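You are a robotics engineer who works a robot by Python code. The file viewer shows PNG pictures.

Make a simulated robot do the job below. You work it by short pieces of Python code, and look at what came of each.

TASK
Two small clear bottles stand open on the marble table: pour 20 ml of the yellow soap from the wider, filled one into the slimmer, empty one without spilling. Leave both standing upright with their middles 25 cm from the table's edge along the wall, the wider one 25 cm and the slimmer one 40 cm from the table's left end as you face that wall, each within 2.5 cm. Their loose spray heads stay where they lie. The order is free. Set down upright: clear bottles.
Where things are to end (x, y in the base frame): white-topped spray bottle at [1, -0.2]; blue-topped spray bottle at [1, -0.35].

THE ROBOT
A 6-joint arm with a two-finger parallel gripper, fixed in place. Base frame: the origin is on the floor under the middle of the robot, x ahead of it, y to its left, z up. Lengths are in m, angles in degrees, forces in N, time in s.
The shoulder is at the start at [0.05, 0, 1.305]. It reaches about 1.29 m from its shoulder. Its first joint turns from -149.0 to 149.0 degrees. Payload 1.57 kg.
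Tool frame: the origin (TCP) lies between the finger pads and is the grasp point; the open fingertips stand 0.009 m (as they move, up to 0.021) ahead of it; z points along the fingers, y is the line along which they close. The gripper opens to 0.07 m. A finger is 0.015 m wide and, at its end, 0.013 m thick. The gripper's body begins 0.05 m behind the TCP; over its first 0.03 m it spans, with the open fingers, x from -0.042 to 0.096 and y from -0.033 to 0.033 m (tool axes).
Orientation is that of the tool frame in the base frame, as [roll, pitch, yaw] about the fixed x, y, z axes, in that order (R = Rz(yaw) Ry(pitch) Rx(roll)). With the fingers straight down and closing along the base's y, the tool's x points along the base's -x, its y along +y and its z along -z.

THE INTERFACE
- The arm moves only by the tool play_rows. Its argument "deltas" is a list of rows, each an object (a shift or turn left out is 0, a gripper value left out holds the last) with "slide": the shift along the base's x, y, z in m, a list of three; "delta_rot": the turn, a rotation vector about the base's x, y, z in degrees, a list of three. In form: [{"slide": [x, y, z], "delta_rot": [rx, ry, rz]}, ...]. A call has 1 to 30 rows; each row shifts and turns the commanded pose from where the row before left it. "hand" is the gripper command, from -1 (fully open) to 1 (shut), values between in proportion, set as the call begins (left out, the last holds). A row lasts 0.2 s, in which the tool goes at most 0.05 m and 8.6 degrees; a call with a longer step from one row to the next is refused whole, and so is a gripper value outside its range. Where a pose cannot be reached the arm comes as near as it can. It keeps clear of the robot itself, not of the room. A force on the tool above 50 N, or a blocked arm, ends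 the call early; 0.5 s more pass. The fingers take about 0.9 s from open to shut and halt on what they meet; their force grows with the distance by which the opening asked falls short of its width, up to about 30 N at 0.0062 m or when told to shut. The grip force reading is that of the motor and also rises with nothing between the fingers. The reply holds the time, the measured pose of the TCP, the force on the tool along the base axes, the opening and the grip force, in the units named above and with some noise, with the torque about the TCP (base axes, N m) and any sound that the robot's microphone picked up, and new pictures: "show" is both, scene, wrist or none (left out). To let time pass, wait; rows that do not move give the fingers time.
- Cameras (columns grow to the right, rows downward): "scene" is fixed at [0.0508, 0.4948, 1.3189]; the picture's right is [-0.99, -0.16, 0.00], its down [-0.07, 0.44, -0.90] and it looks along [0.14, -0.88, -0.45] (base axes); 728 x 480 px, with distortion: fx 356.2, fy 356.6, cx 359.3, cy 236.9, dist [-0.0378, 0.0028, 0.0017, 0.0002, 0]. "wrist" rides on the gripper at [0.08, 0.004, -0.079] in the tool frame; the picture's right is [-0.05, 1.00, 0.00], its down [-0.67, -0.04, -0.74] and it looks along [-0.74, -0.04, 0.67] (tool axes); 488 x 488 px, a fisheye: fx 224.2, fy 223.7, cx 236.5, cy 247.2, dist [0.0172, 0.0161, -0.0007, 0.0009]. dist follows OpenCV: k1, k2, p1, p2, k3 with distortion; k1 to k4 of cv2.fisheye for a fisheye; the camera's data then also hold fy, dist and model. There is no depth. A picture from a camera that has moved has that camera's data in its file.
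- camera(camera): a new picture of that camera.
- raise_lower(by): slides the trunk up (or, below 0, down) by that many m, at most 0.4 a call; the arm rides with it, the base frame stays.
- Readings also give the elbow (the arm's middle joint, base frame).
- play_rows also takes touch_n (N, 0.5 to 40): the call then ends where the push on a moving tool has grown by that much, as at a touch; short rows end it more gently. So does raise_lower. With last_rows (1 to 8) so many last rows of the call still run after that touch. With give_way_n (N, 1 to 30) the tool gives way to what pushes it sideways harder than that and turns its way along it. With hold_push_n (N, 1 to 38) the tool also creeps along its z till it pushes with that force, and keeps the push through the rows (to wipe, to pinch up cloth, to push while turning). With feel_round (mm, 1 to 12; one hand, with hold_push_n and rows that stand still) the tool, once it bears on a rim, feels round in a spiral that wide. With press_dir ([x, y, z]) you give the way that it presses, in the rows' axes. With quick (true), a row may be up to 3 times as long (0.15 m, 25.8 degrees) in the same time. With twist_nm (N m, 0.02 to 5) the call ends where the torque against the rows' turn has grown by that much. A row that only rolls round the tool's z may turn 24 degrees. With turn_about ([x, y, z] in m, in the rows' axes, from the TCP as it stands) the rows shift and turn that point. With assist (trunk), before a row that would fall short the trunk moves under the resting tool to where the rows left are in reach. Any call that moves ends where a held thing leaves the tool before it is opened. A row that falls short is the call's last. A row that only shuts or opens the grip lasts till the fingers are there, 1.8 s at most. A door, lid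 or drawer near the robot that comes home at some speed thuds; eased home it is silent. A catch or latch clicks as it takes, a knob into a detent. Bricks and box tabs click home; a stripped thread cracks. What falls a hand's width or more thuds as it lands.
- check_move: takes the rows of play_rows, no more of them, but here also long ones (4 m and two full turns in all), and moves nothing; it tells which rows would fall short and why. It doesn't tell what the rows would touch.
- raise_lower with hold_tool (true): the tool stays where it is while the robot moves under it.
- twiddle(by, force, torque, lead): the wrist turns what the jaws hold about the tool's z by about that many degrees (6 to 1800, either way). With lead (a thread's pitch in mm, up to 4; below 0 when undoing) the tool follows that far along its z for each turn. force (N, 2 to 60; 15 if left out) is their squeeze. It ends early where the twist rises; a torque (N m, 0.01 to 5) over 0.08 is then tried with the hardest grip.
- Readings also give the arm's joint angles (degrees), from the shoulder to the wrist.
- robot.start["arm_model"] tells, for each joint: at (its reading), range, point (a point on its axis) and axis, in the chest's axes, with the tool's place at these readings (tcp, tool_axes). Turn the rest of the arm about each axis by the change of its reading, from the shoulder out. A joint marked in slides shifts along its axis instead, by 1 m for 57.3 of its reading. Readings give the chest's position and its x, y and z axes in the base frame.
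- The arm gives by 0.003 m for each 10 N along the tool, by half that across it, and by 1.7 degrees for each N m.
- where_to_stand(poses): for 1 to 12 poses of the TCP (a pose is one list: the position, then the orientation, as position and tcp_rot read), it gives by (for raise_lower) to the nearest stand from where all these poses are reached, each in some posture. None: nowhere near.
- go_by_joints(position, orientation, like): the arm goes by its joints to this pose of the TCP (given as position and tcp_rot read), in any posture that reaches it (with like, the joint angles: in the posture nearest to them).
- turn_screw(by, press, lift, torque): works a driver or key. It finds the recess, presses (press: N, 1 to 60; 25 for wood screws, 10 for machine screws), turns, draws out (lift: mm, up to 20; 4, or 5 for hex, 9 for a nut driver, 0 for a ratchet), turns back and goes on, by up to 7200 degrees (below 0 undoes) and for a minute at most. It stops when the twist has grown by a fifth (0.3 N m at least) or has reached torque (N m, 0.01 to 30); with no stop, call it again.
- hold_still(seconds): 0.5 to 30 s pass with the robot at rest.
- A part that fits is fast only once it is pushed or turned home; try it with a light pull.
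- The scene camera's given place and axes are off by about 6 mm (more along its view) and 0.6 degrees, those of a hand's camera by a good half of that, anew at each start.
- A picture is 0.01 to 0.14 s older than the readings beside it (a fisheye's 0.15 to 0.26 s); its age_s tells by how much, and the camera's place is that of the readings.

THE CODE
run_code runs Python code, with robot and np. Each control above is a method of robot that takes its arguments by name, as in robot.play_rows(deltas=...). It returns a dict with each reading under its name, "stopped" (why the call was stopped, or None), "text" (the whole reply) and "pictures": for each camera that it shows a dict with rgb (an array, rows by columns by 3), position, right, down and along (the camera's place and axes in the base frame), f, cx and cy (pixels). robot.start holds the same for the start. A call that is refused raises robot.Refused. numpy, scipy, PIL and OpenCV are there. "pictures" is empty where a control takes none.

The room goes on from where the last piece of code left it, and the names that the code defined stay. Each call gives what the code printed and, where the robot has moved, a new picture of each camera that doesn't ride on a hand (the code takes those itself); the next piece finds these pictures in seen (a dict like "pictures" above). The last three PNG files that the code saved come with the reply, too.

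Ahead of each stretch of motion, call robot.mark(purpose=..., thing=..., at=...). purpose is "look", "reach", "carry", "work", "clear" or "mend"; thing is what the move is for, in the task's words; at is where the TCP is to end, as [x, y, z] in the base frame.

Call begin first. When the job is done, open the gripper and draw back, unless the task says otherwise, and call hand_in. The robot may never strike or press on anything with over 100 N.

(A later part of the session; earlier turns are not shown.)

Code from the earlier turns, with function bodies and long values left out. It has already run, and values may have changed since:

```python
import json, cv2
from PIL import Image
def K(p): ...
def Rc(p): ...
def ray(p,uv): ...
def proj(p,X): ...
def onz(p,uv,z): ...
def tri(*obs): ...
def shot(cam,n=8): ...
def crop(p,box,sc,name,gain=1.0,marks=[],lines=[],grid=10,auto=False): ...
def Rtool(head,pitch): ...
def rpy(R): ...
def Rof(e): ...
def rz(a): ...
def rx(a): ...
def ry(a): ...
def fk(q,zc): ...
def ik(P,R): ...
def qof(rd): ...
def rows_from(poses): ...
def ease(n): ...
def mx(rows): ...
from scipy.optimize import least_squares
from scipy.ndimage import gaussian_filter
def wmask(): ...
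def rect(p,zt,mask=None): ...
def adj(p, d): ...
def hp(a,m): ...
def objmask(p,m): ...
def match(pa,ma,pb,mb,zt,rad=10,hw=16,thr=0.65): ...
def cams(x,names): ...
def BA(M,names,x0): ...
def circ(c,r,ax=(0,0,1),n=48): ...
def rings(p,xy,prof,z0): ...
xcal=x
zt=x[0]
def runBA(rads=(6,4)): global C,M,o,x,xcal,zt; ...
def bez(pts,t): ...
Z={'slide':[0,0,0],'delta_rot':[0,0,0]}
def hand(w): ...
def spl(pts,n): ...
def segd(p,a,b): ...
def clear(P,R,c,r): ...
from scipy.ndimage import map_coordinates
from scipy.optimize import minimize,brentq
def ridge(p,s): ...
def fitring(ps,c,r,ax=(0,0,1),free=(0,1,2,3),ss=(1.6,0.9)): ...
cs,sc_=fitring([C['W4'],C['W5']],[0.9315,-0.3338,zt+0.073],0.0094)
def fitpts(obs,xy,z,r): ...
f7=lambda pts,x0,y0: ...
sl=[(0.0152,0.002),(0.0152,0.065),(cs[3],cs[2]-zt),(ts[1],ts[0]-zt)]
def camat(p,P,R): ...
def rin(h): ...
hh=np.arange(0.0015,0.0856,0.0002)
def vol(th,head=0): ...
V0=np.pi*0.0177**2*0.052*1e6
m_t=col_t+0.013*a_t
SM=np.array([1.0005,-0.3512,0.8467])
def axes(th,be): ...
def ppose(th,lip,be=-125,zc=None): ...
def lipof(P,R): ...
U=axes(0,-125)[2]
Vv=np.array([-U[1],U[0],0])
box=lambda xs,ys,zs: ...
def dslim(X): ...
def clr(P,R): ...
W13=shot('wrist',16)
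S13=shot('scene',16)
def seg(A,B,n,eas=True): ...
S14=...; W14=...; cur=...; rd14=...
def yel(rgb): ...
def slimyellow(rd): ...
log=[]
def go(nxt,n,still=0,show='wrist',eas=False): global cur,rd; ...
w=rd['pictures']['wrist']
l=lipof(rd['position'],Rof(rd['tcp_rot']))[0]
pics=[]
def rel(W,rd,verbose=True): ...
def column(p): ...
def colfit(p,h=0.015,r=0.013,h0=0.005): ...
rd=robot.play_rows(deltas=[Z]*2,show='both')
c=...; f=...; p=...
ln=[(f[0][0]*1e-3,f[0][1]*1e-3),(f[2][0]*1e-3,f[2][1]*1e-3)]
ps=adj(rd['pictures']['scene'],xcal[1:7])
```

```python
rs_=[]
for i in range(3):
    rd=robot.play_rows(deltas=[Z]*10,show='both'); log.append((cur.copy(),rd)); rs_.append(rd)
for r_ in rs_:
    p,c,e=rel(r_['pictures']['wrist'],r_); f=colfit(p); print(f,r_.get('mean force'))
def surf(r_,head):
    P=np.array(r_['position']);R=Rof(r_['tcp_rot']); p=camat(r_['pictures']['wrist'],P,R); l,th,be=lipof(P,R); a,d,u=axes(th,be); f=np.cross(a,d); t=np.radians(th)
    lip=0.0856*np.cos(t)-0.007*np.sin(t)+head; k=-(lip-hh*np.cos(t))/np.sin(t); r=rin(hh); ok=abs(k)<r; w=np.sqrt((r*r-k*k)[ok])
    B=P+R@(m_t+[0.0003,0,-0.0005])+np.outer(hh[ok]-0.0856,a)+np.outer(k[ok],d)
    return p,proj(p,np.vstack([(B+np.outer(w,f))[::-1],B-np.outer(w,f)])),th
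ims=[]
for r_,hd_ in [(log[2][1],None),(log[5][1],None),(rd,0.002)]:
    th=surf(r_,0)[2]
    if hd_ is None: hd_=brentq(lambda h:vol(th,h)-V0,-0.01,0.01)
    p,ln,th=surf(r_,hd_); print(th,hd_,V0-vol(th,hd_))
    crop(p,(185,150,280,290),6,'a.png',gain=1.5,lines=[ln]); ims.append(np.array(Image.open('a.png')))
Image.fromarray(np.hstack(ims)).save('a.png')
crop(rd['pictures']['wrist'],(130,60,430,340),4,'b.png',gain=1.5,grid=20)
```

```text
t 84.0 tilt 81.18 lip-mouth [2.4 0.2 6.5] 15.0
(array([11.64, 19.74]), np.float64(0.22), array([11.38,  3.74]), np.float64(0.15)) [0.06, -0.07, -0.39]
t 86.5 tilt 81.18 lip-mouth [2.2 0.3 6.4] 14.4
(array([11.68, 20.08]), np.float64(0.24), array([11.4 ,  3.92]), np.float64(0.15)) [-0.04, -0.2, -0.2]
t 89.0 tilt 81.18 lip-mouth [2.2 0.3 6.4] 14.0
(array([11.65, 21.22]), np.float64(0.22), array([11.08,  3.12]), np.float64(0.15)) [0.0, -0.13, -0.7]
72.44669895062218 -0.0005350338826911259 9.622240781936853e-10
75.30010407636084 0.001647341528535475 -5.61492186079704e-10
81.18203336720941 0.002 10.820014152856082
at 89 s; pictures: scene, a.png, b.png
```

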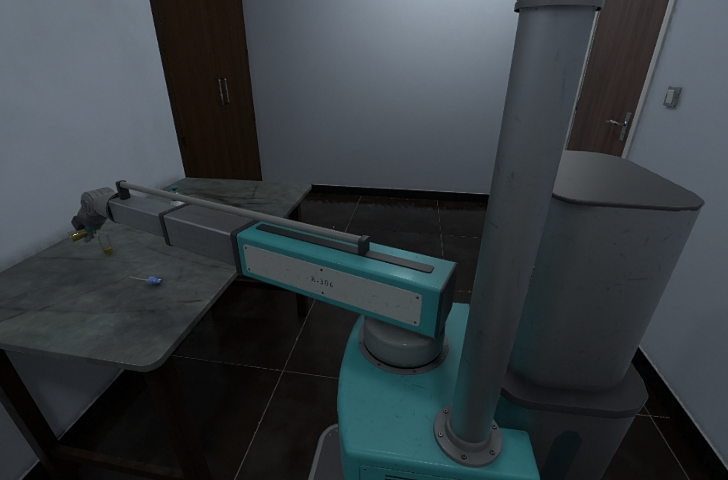

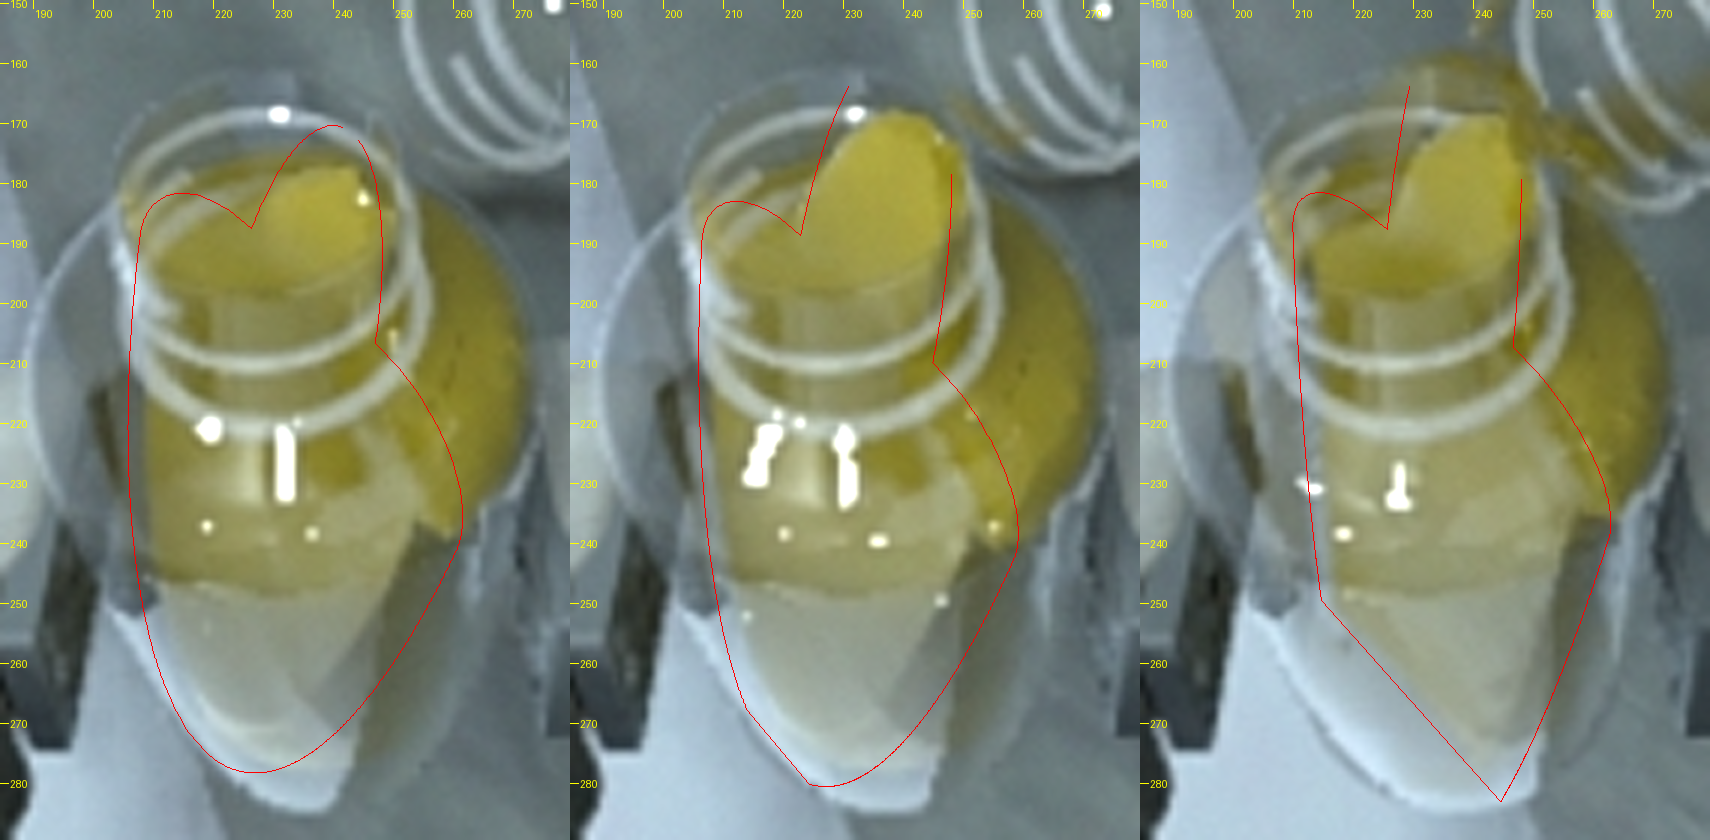

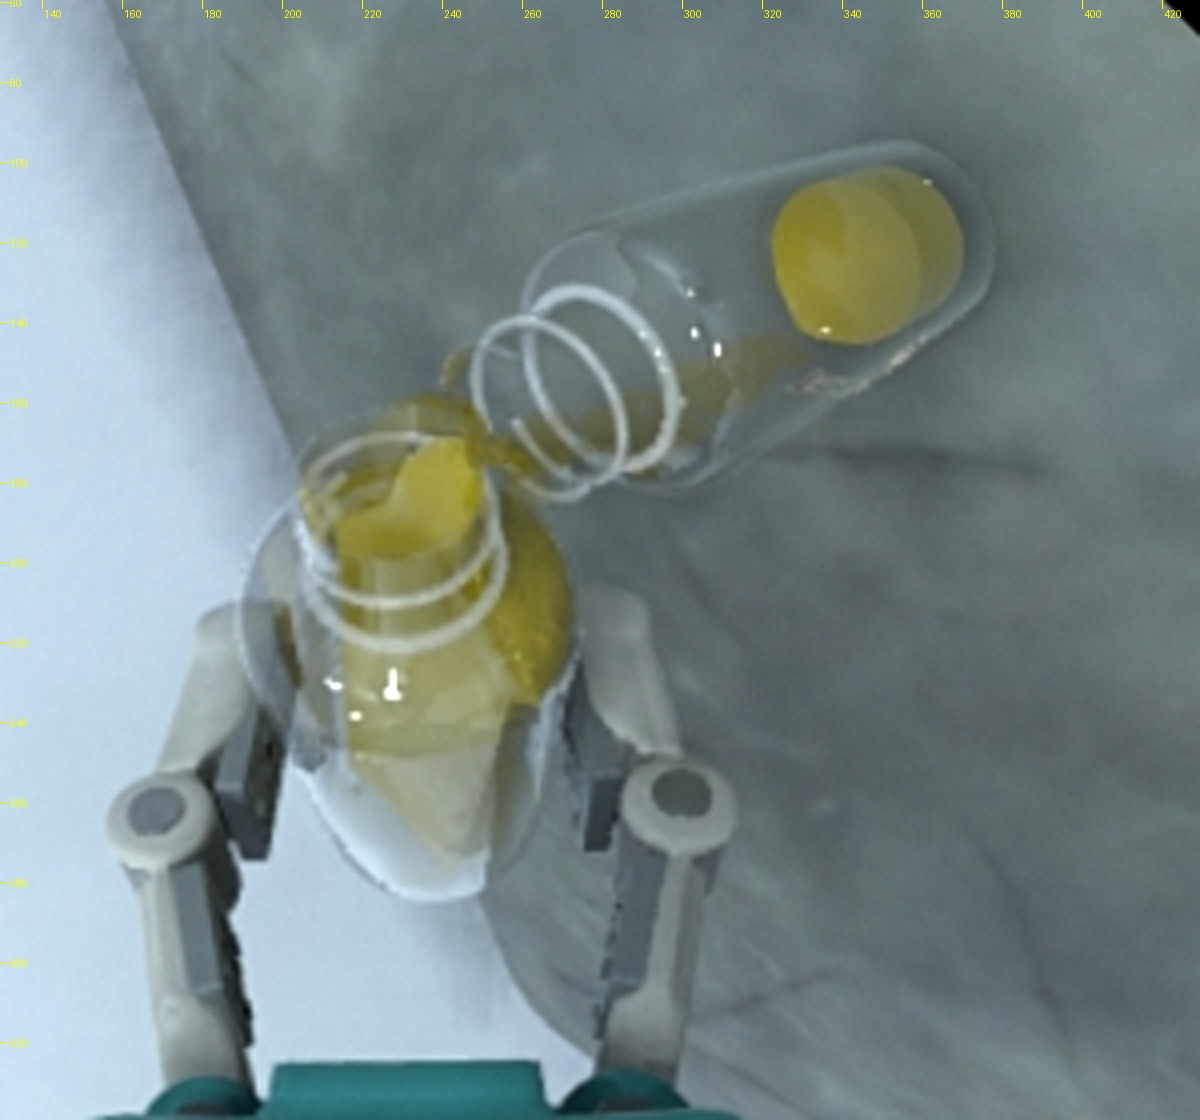

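```python
import time
robot.mark(purpose='work',thing='pour yellow soap from the wider bottle into the slimmer one',at=ppose(85.4,SM+[0,0,0.0065]+0.0015*U)[0].tolist())
hist=[]
def meas():
    p,c,e=rel(rd['pictures']['wrist'],rd); f=colfit(p); print('   level',f[0],f[1]); hist.append((rd['t'],f[0][1],p)); return f[0][1],e
go([83.0,cur[1]-0.4,cur[2],cur[3]],10,0,show='wrist'); h,e=meas()
go([84.4,cur[1]-0.3,cur[2],cur[3]],10,0,show='wrist'); h,e=meas()
if h<29: go([85.3,cur[1],cur[2],cur[3]],7,0,show='wrist'); h,e=meas()
for i in range(14):
    if h>=32.2 or rd['stopped'] or abs(e[0]-1.5)>3 or abs(e[1])>3: break
    rd=robot.play_rows(deltas=[Z]*2,show='wrist'); h,e=meas()
go([76,cur[1],cur[2],cur[3]+1.8],5,8,show='both',eas=True); h,e=meas()
crop(hist[2][2],(180,70,390,250),5,'a.png',gain=1.5)
crop(hist[-1][2],(130,60,430,340),4,'b.png',gain=1.5,grid=20)
ps=adj(rd['pictures']['scene'],xcal[1:7]); crop(ps,(60,215,125,265),15,'c.png',gain=2.2,grid=5,lines=rings(ps,SM,[(0.0143,h*1e-3)],zt))
```

```text
t 91.8 tilt 82.94 lip-mouth [2.8 0.1 6.6] 12.6
   level [11.53 21.83] 0.21
t 94.4 tilt 84.4 lip-mouth [2.1 0.8 7. ] 13.5
   level [11.7  23.35] 0.23
t 96.5 tilt 85.33 lip-mouth [2.4 0.1 6.9] 13.4
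   level [11.52 26.35] 0.25
t 97.5 tilt 85.33 lip-mouth [2.5 0.2 6.6] 13.5
   level [11.7  26.43] 0.23
t 98.4 tilt 85.33 lip-mouth [2.5 0.2 6.6] 13.8
   level [11.69 27.34] 0.26
t 99.3 tilt 85.33 lip-mouth [2.5 0.2 6.6] 14.3
   level [11.69 28.06] 0.26
t 100.2 tilt 85.33 lip-mouth [2.5 0.2 6.6] 14.4
   level [11.79 28.31] 0.24
t 101.1 tilt 85.33 lip-mouth [2.5 0.2 6.6] 12.7
   level [11.72 28.97] 0.25
t 102.0 tilt 85.33 lip-mouth [2.4 0.2 6.5] 14.6
   level [11.63 29.46] 0.25
t 102.7 tilt 85.33 lip-mouth [2.5 0.2 6.6] 13.2
   level [11.96 29.76] 0.2
t 103.6 tilt 85.33 lip-mouth [2.5 0.2 6.6] 14.8
   level [12.   29.71] 0.2
t 104.5 tilt 85.33 lip-mouth [2.5 0.2 6.6] 14.4
   level [11.98 29.72] 0.2
t 105.4 tilt 85.33 lip-mouth [2.5 0.2 6.6] 13.4
   level [11.99 29.72] 0.2
t 106.3 tilt 85.33 lip-mouth [2.4 0.2 6.5] 14.0
   level [12.   29.72] 0.2
t 107.2 tilt 85.33 lip-mouth [2.5 0.2 6.6] 12.2
   level [11.99 29.74] 0.2
t 108.1 tilt 85.33 lip-mouth [2.5 0.2 6.6] 13.0
   level [11.97 29.71] 0.2
t 109.0 tilt 85.33 lip-mouth [2.5 0.2 6.6] 13.6
   level [11.99 29.74] 0.2
t 111.7 tilt 76.37 lip-mouth [ 2.  -0.4  8. ] 13.8
   level [11.97 29.77] 0.19
at 112 s; pictures: scene, a.png, b.png, c.png
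```

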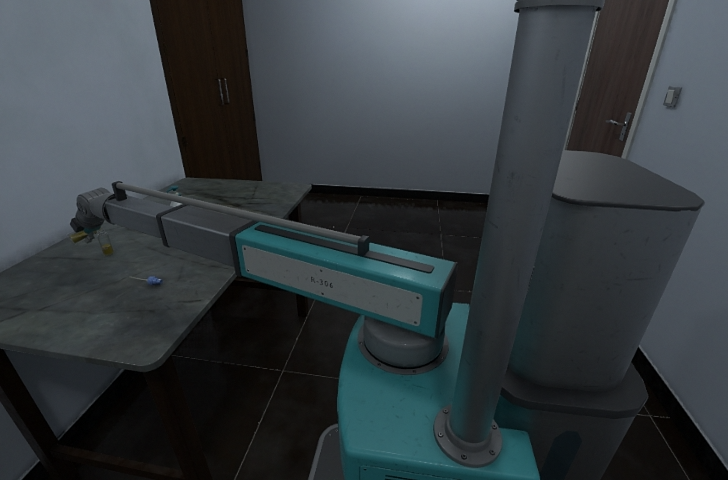

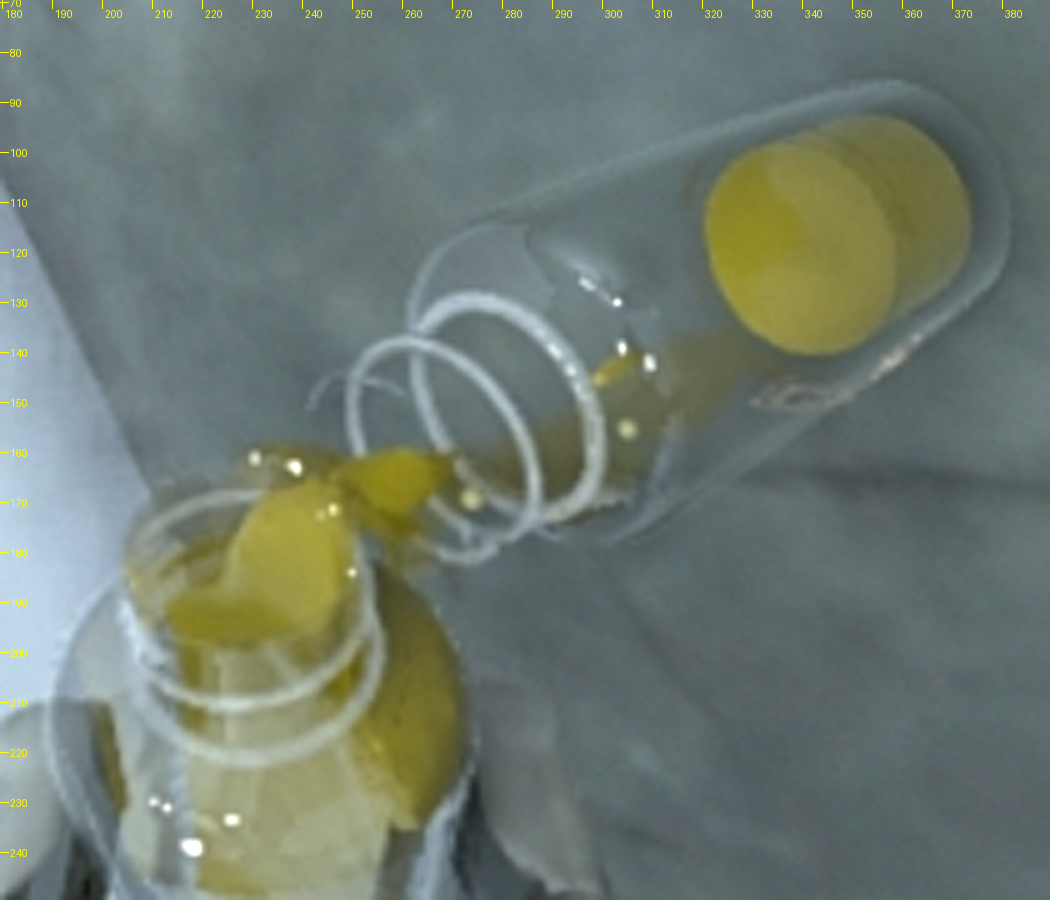

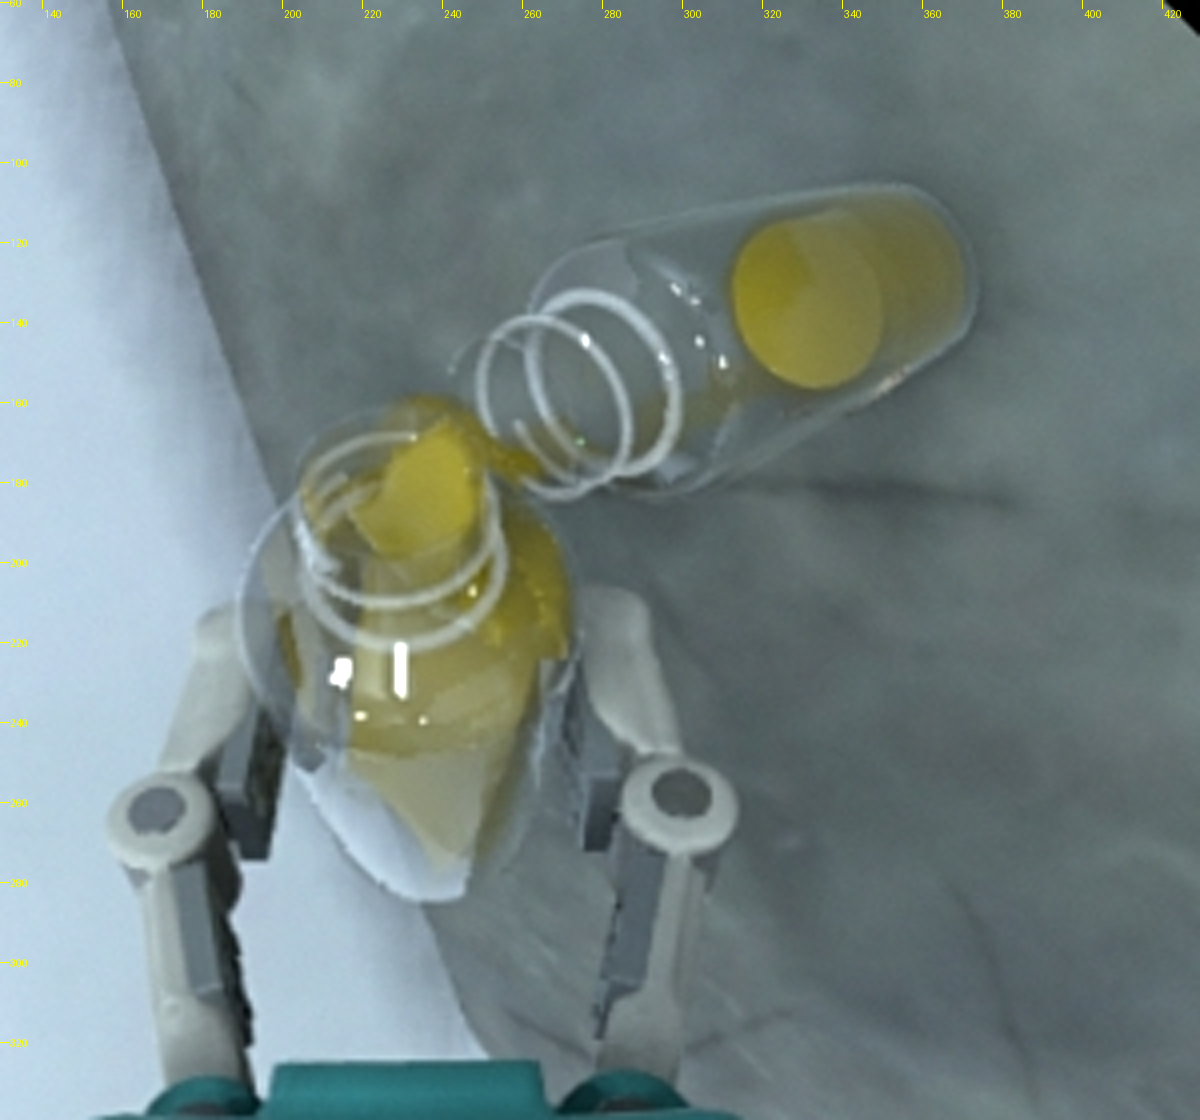

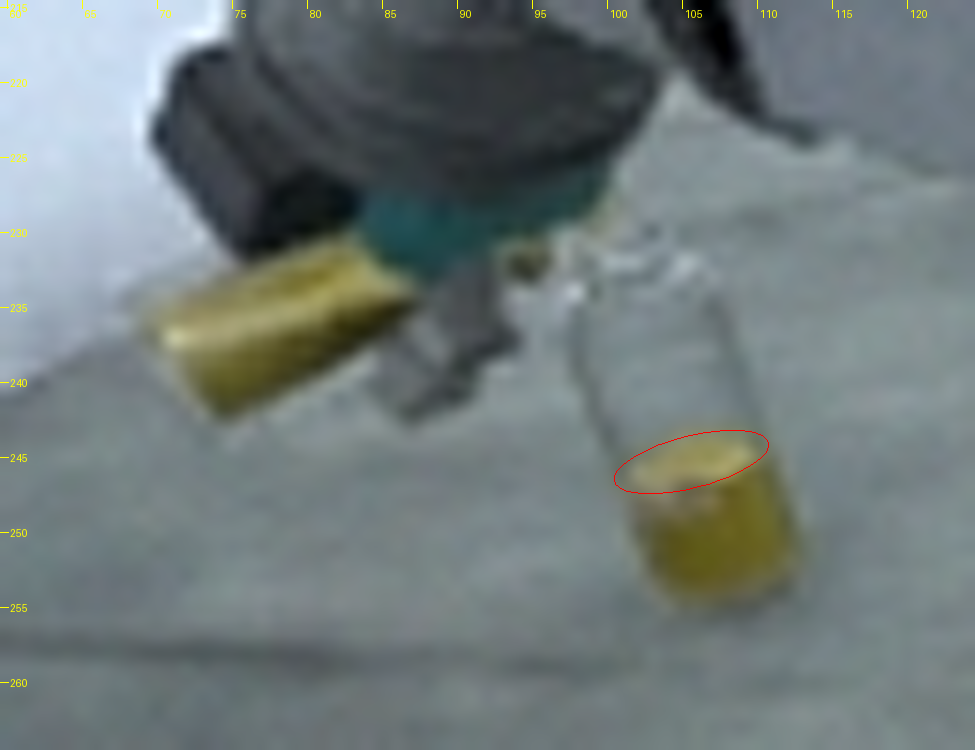

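```python
ims=[]
for i in [7,8,9,11,14,16]:
    crop(hist[i][2],(185,70,395,295),3,'a.png',gain=1.5,grid=20); ims.append(np.array(Image.open('a.png')))
Image.fromarray(np.vstack([np.hstack(ims[:3]),np.hstack(ims[3:])])).save('a.png')
rd=robot.hold_still(seconds=1.0); print(rd['text'])
W15=shot('wrist',6); S15=shot('scene',6); rd15=rd
p,c,e=rel(W15,rd); print(colfit(p))
crop(p,(290,90,385,180),11,'b.png',gain=1.6,grid=10)
ps=adj(S15,xcal[1:7]); crop(ps,(90,225,122,260),28,'c.png',gain=2.2,grid=5)
```

```text
t: 116.1
position: [1.0221, -0.3135, 0.853]
tcp_rot: [-130.9, -0.5, -109.3]
wrist_force: [-0.5, -1.1, -0.1]
mean force: [-0.33, -0.06, -0.41]
moment: [-0.01, 0.01, 0.01]
gripper_width: 0.0359
finger_force: 13.6
joint angles: [17.6, 0.0, 11.8, 11.2, -2.4, -40.9, -87.3]
elbow: [0.797, -0.2365, 0.9739]
trunk travel left (down, up): [-0.471, 0.499]
chest position: [-0.0002, -0.0, 0.9766]
chest axes: [[1.0, 0.0, -0.0002], [0.0, 1.0, 0.0], [0.0002, 0.0, 1.0]]
t 116.1 tilt 76.37 lip-mouth [ 2.1 -0.5  8.2] 15.0
(array([11.97, 29.77]), np.float64(0.2), array([13.35,  1.71]), np.float64(0.11))
at 120 s; pictures: scene, a.png, b.png, c.png
```

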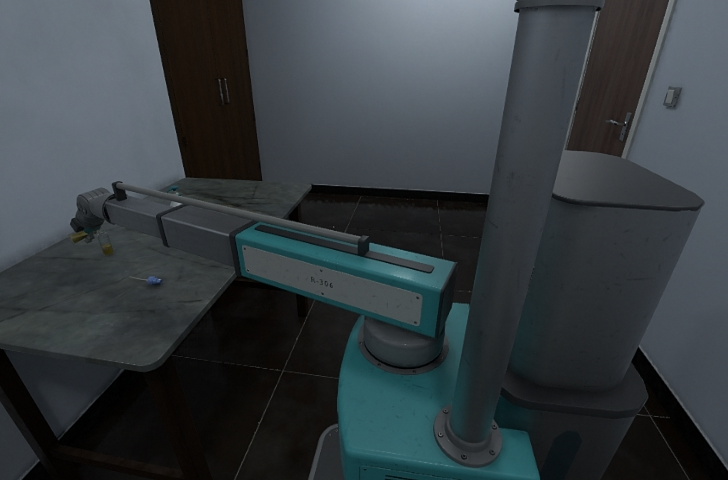

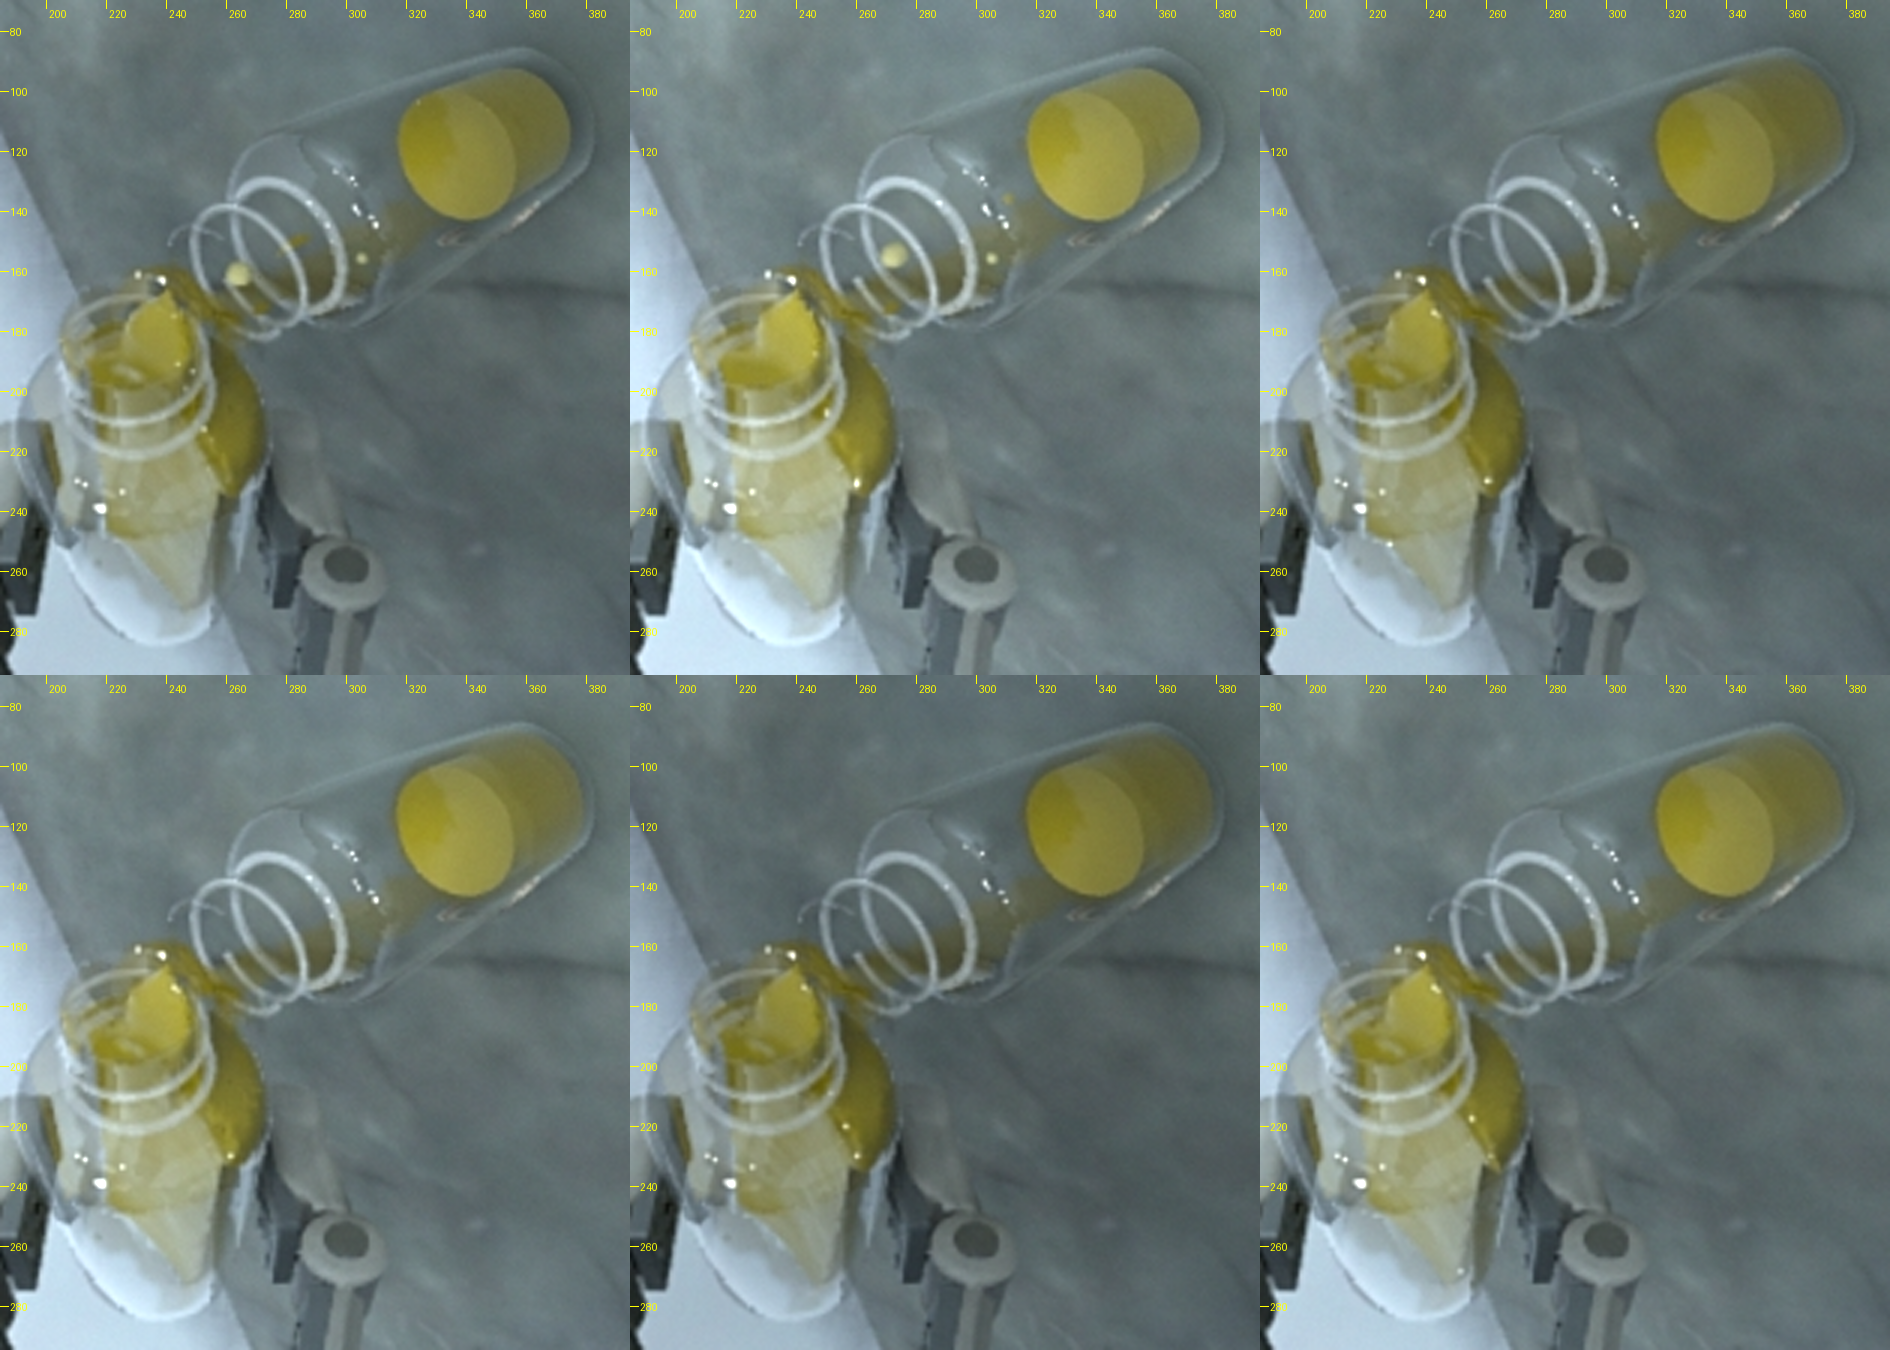

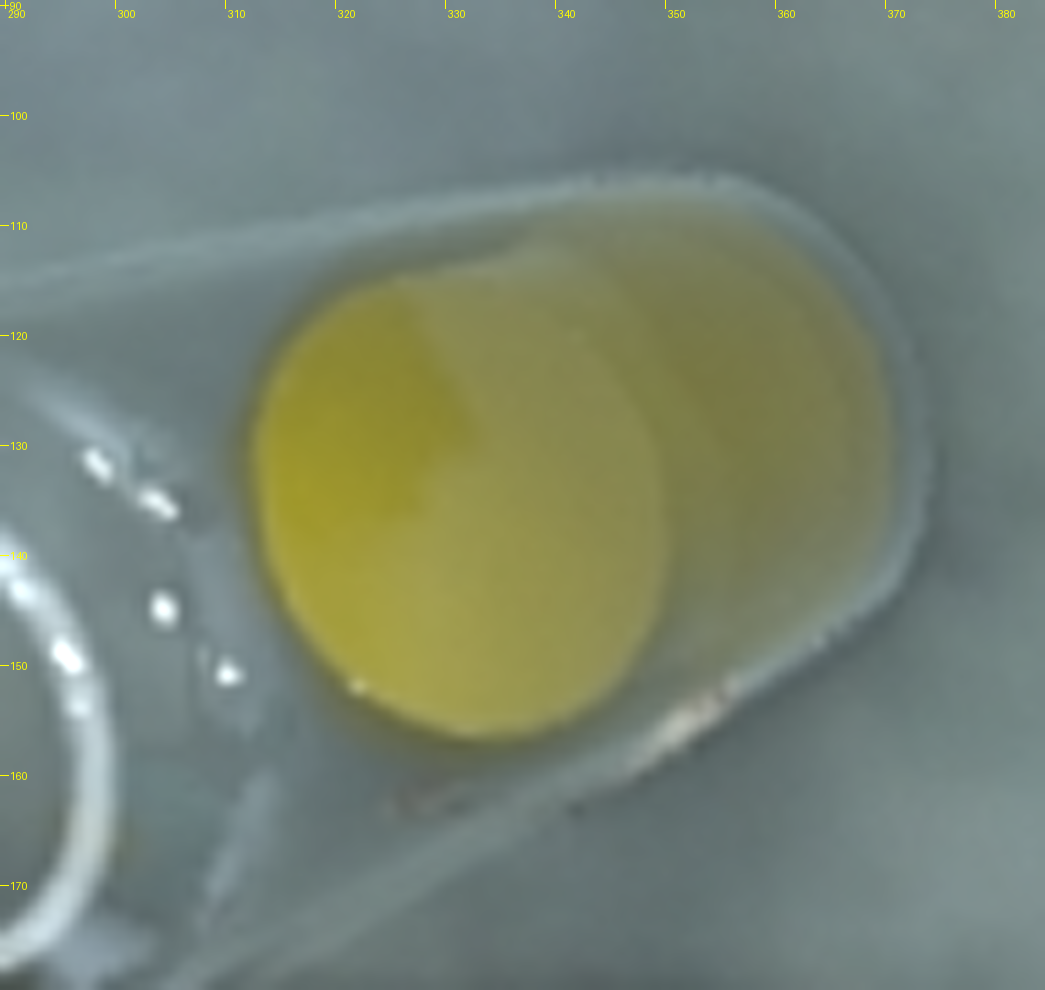

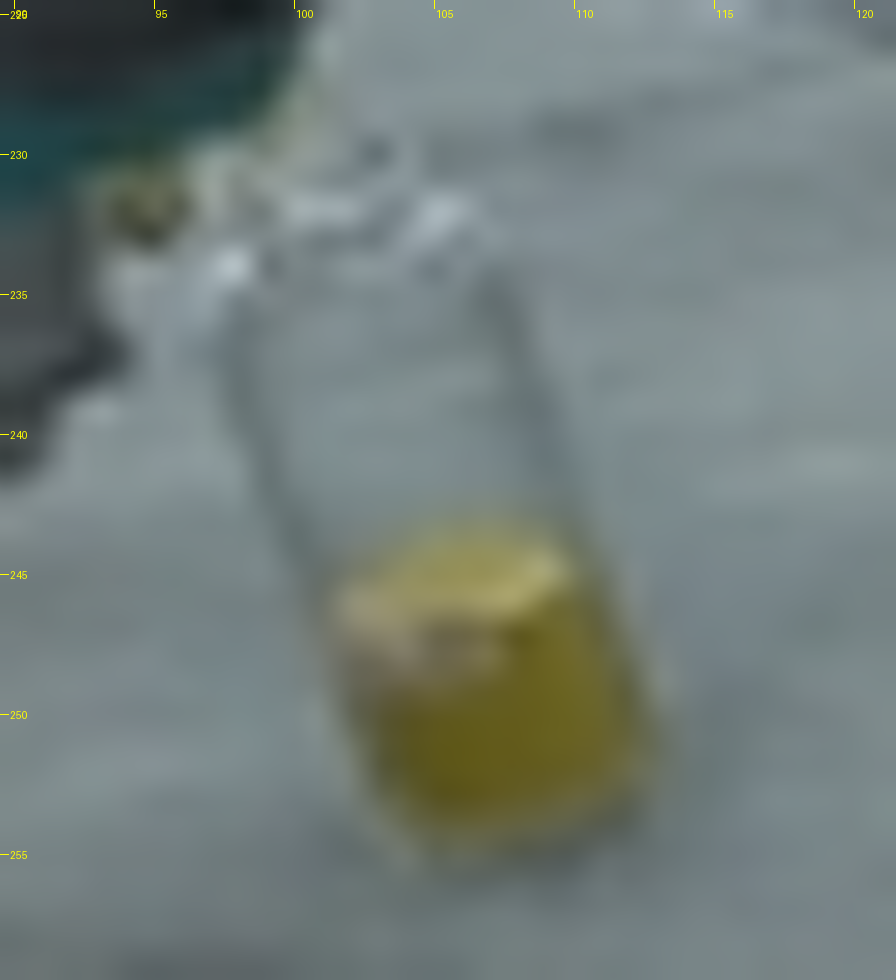

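```python
ims=[]
for w_ in [W13,W14,log[5][1]['pictures']['wrist'],W15]:
    crop(w_,(185,150,280,290),5,'a.png',gain=1.6); ims.append(np.array(Image.open('a.png')))
    q=dict(w_); q['rgb']=np.repeat((yel(w_['rgb'])[...,None]+0.15)*330,3,2); crop(q,(185,150,280,290),5,'a.png'); ims.append(np.array(Image.open('a.png')))
Image.fromarray(np.vstack([np.hstack(ims[::2]),np.hstack(ims[1::2])])).save('a.png')
ims=[]
for s_ in [S13,S14,log[7][1]['pictures']['scene'],S15]:
    crop(s_,(58,220,100,252),14,'b.png',gain=2.2,grid=5); ims.append(np.array(Image.open('b.png')))
Image.fromarray(np.vstack([np.hstack(ims[:2]),np.hstack(ims[2:])])).save('b.png')
q=dict(p); g=p['rgb'][...,0]; q['rgb']=np.repeat(((g-62)*6)[...,None],3,2)
crop(q,(300,95,380,170),9,'c.png'); i1=np.array(Image.open('c.png'))
crop(q,(300,95,380,170),9,'c.png',lines=rings(p,SM,[(0.012,0.0298),(0.0143,0.0195),(0.0143,0.002)],zt)); i2=np.array(Image.open('c.png'))
Image.fromarray(np.hstack([i1,i2])).save('c.png')
```

```text
at 120 s; pictures: a.png, b.png, c.png
```

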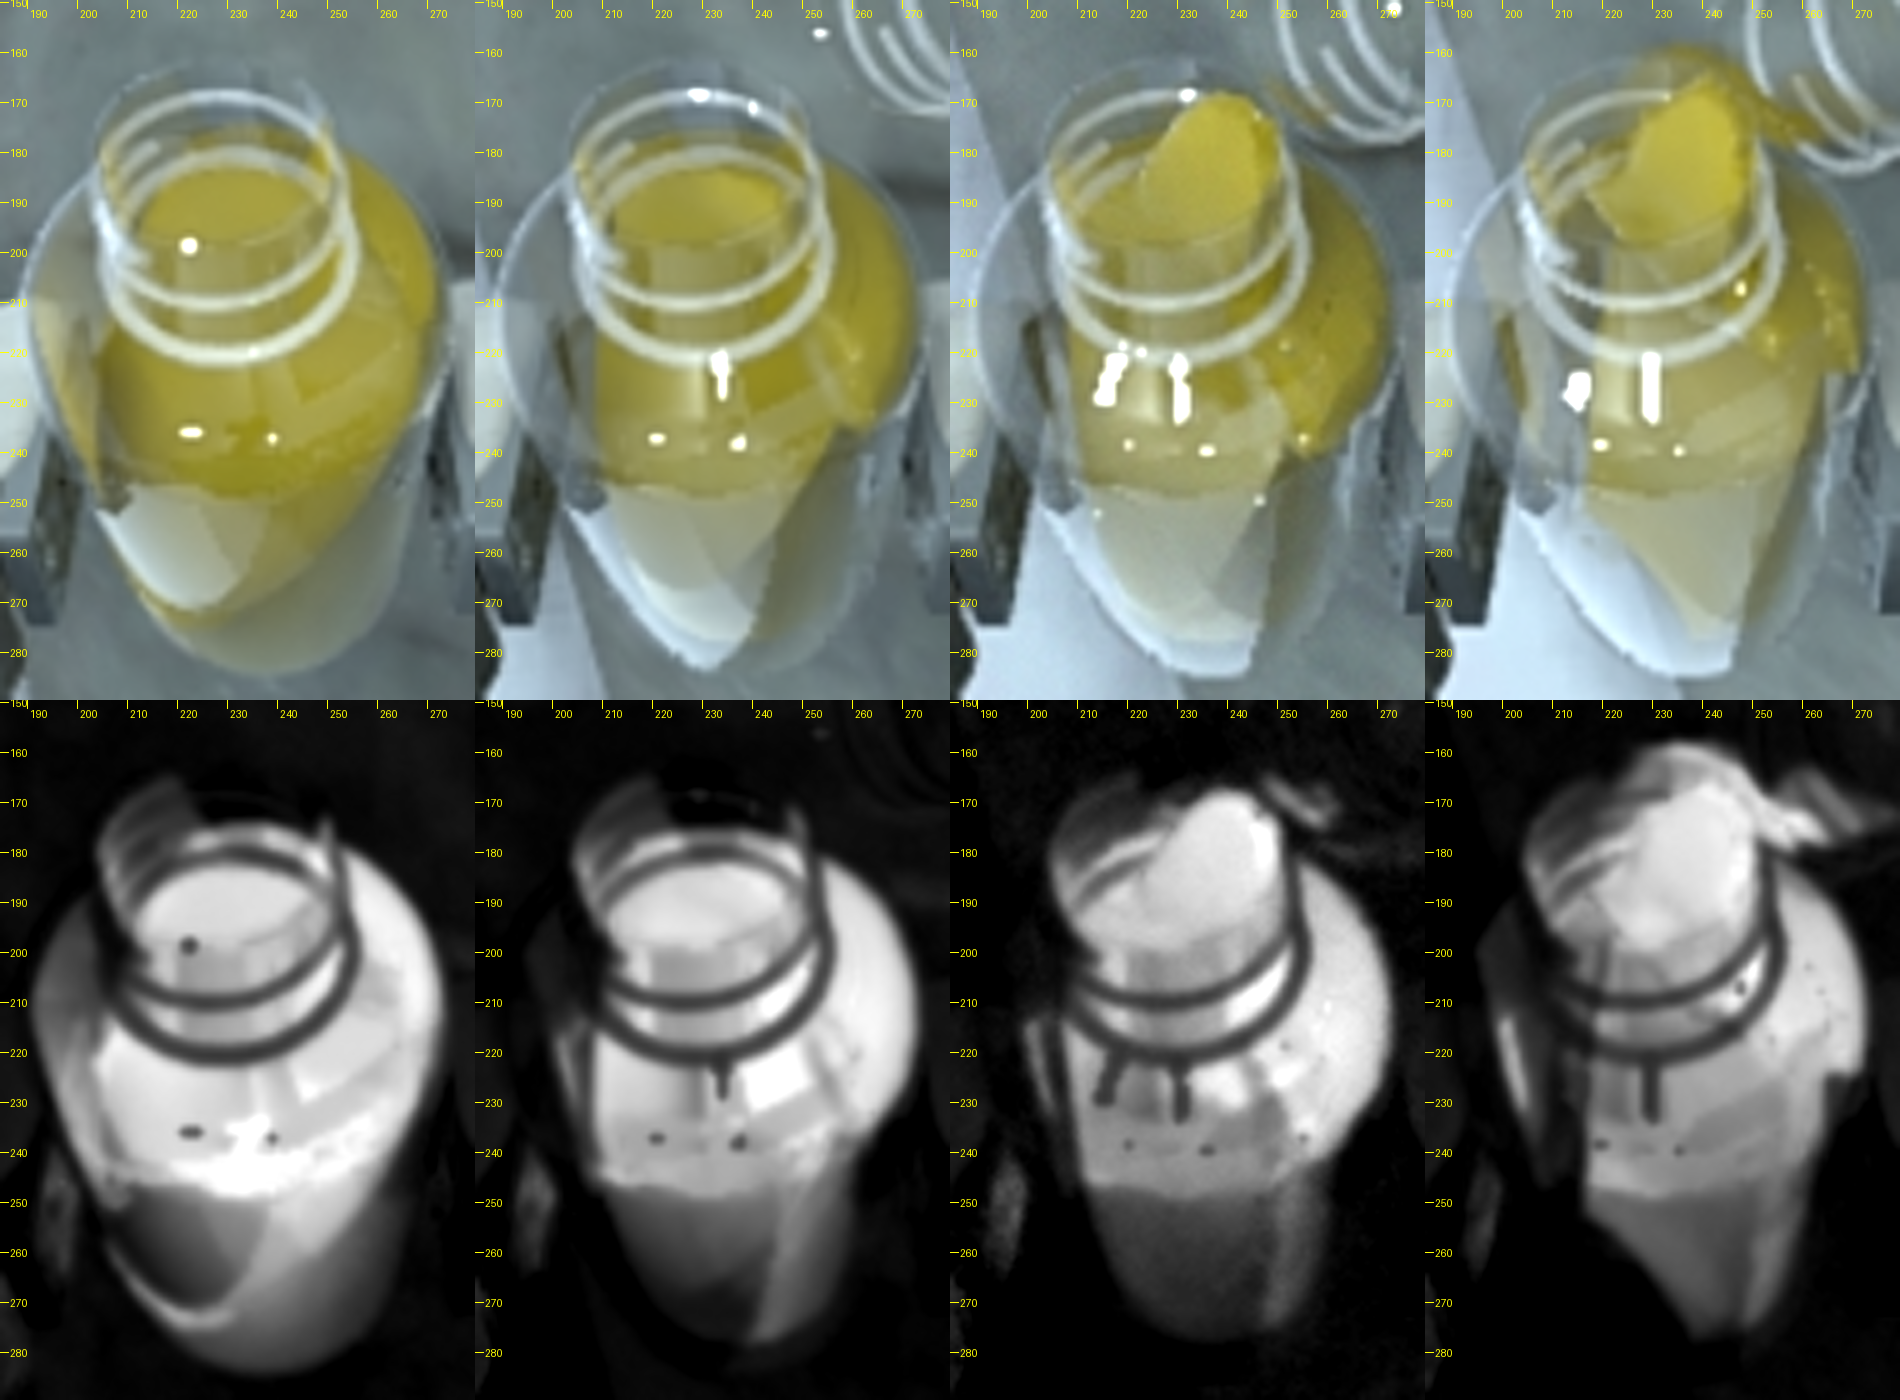

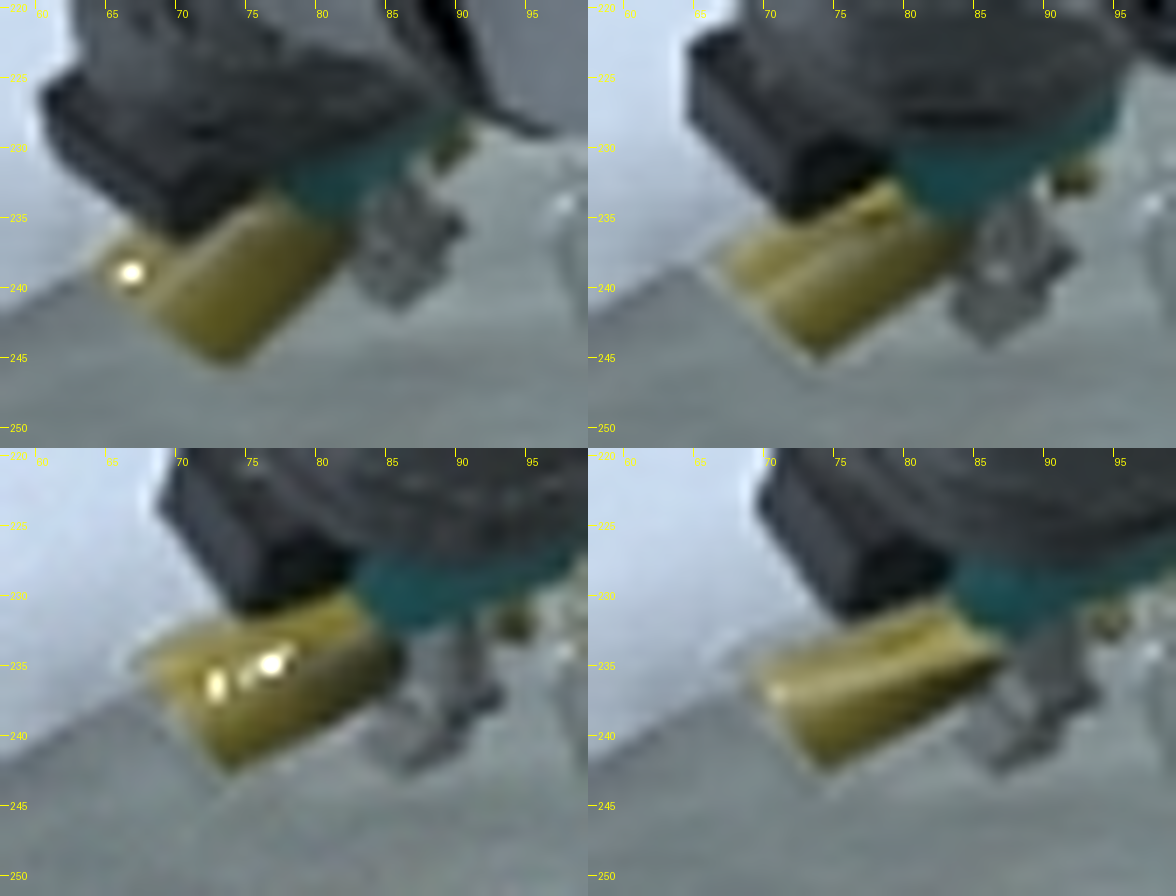

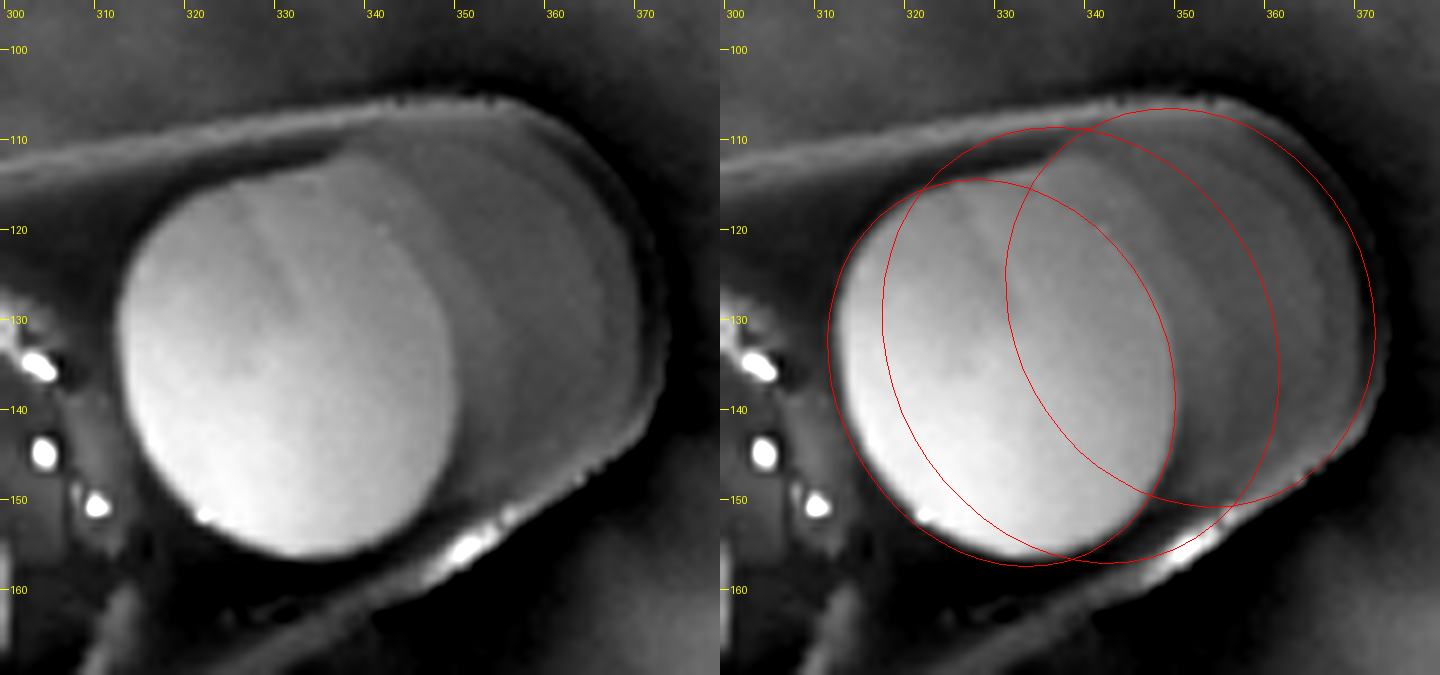

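```python
def hull(r_,W,r,h0,head):
    P=np.array(r_['position']);R=Rof(r_['tcp_rot']); p=camat(W,P,R); l,th,be=lipof(P,R); a,d,u=axes(th,be); f=np.cross(a,d); t=np.radians(th)
    lip=0.0856*np.cos(t)-0.007*np.sin(t)+head; pts=[]
    for h in np.linspace(h0,0.062,60):
        k=-(lip-h*np.cos(t))/np.sin(t)
        if k>=r: continue
        m=np.arccos(max(k/r,-1)); an=np.linspace(-m,m,41)
        pts.append(P+R@(m_t+[0.0003,0,-0.0003])+(h-0.0856)*a+r*(np.outer(np.cos(an),d)+np.outer(np.sin(an),f)))
    return cv2.convexHull(proj(p,np.vstack(pts)).astype(np.float32)),th
obs=[(rd14,W14,[(208.5,215),(208.5,235),(209,247),(213,259),(219,269),(227,276),(238,277.5)]),
(log[5][1],log[5][1]['pictures']['wrist'],[(208.3,215),(209,230),(210.3,245),(213,257),(218,268),(225,275),(236,277.5),(248,275),(257,262),(261,248)]),
(rd15,W15,[(219,200),(218.3,215),(217.3,235),(216.5,248),(222,257),(228,263),(234,271),(238,276),(243,276.5),(248,275),(254,266),(259,250)])]
def res(v): return np.array([cv2.pointPolygonTest(H,(float(a),float(b)),True) for i,(r_,W,pts) in enumerate(obs) for H in [hull(r_,W,v[0]*1e-3,v[1]*1e-3,v[2+i]*1e-3)[0]] for a,b in pts])
o=least_squares(lambda v:res(v-20),np.array([15.3,3.7,-4,1,-4])+20,diff_step=0.003); v=o.x-20; print(v.round(2),o.fun.round(1))
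def vol2(th,head,ins,h0):
    t=np.radians(th); lip=0.0856*np.cos(t)-0.007*np.sin(t)+head; r=np.minimum(rin(hh),rin(hh+ins))-ins; m=hh>h0
    d=np.clip((lip-hh*np.cos(t))/np.sin(t)/r,-1,1)
    return ((r*r*(np.pi-np.arccos(d)+d*np.sqrt(1-d*d)))*m).sum()*0.0002*1e6
for i,(r_,W,pts) in enumerate(obs):
    th=hull(r_,W,.015,.003,0)[1]; print(round(th,1),'thin wall',vol(th,v[2+i]*1e-3).round(1),'as seen',vol2(th,v[2+i]*1e-3,0.0177-v[0]*1e-3,v[1]*1e-3).round(1))
```

```text
[14.61  5.9  -2.09  3.13 -3.71] [ 0.2  0.1 -1.4 -1.9 -1.  -1.1 -0.1  0.3  0.1 -0.7 -1.2 -1.2 -1.2 -0.1
  0.   2.2  0.6 -0.7  0.6  0.8 -0.2 -0.   0.6 -0.2 -0.4  0.3  0.1  3.1
  2.3]
68.0 thin wall 54.1 as seen 33.9
75.3 thin wall 54.4 as seen 34.2
76.4 thin wall 36.4 as seen 22.0
at 120 s; pictures: none, as the robot has not moved
```

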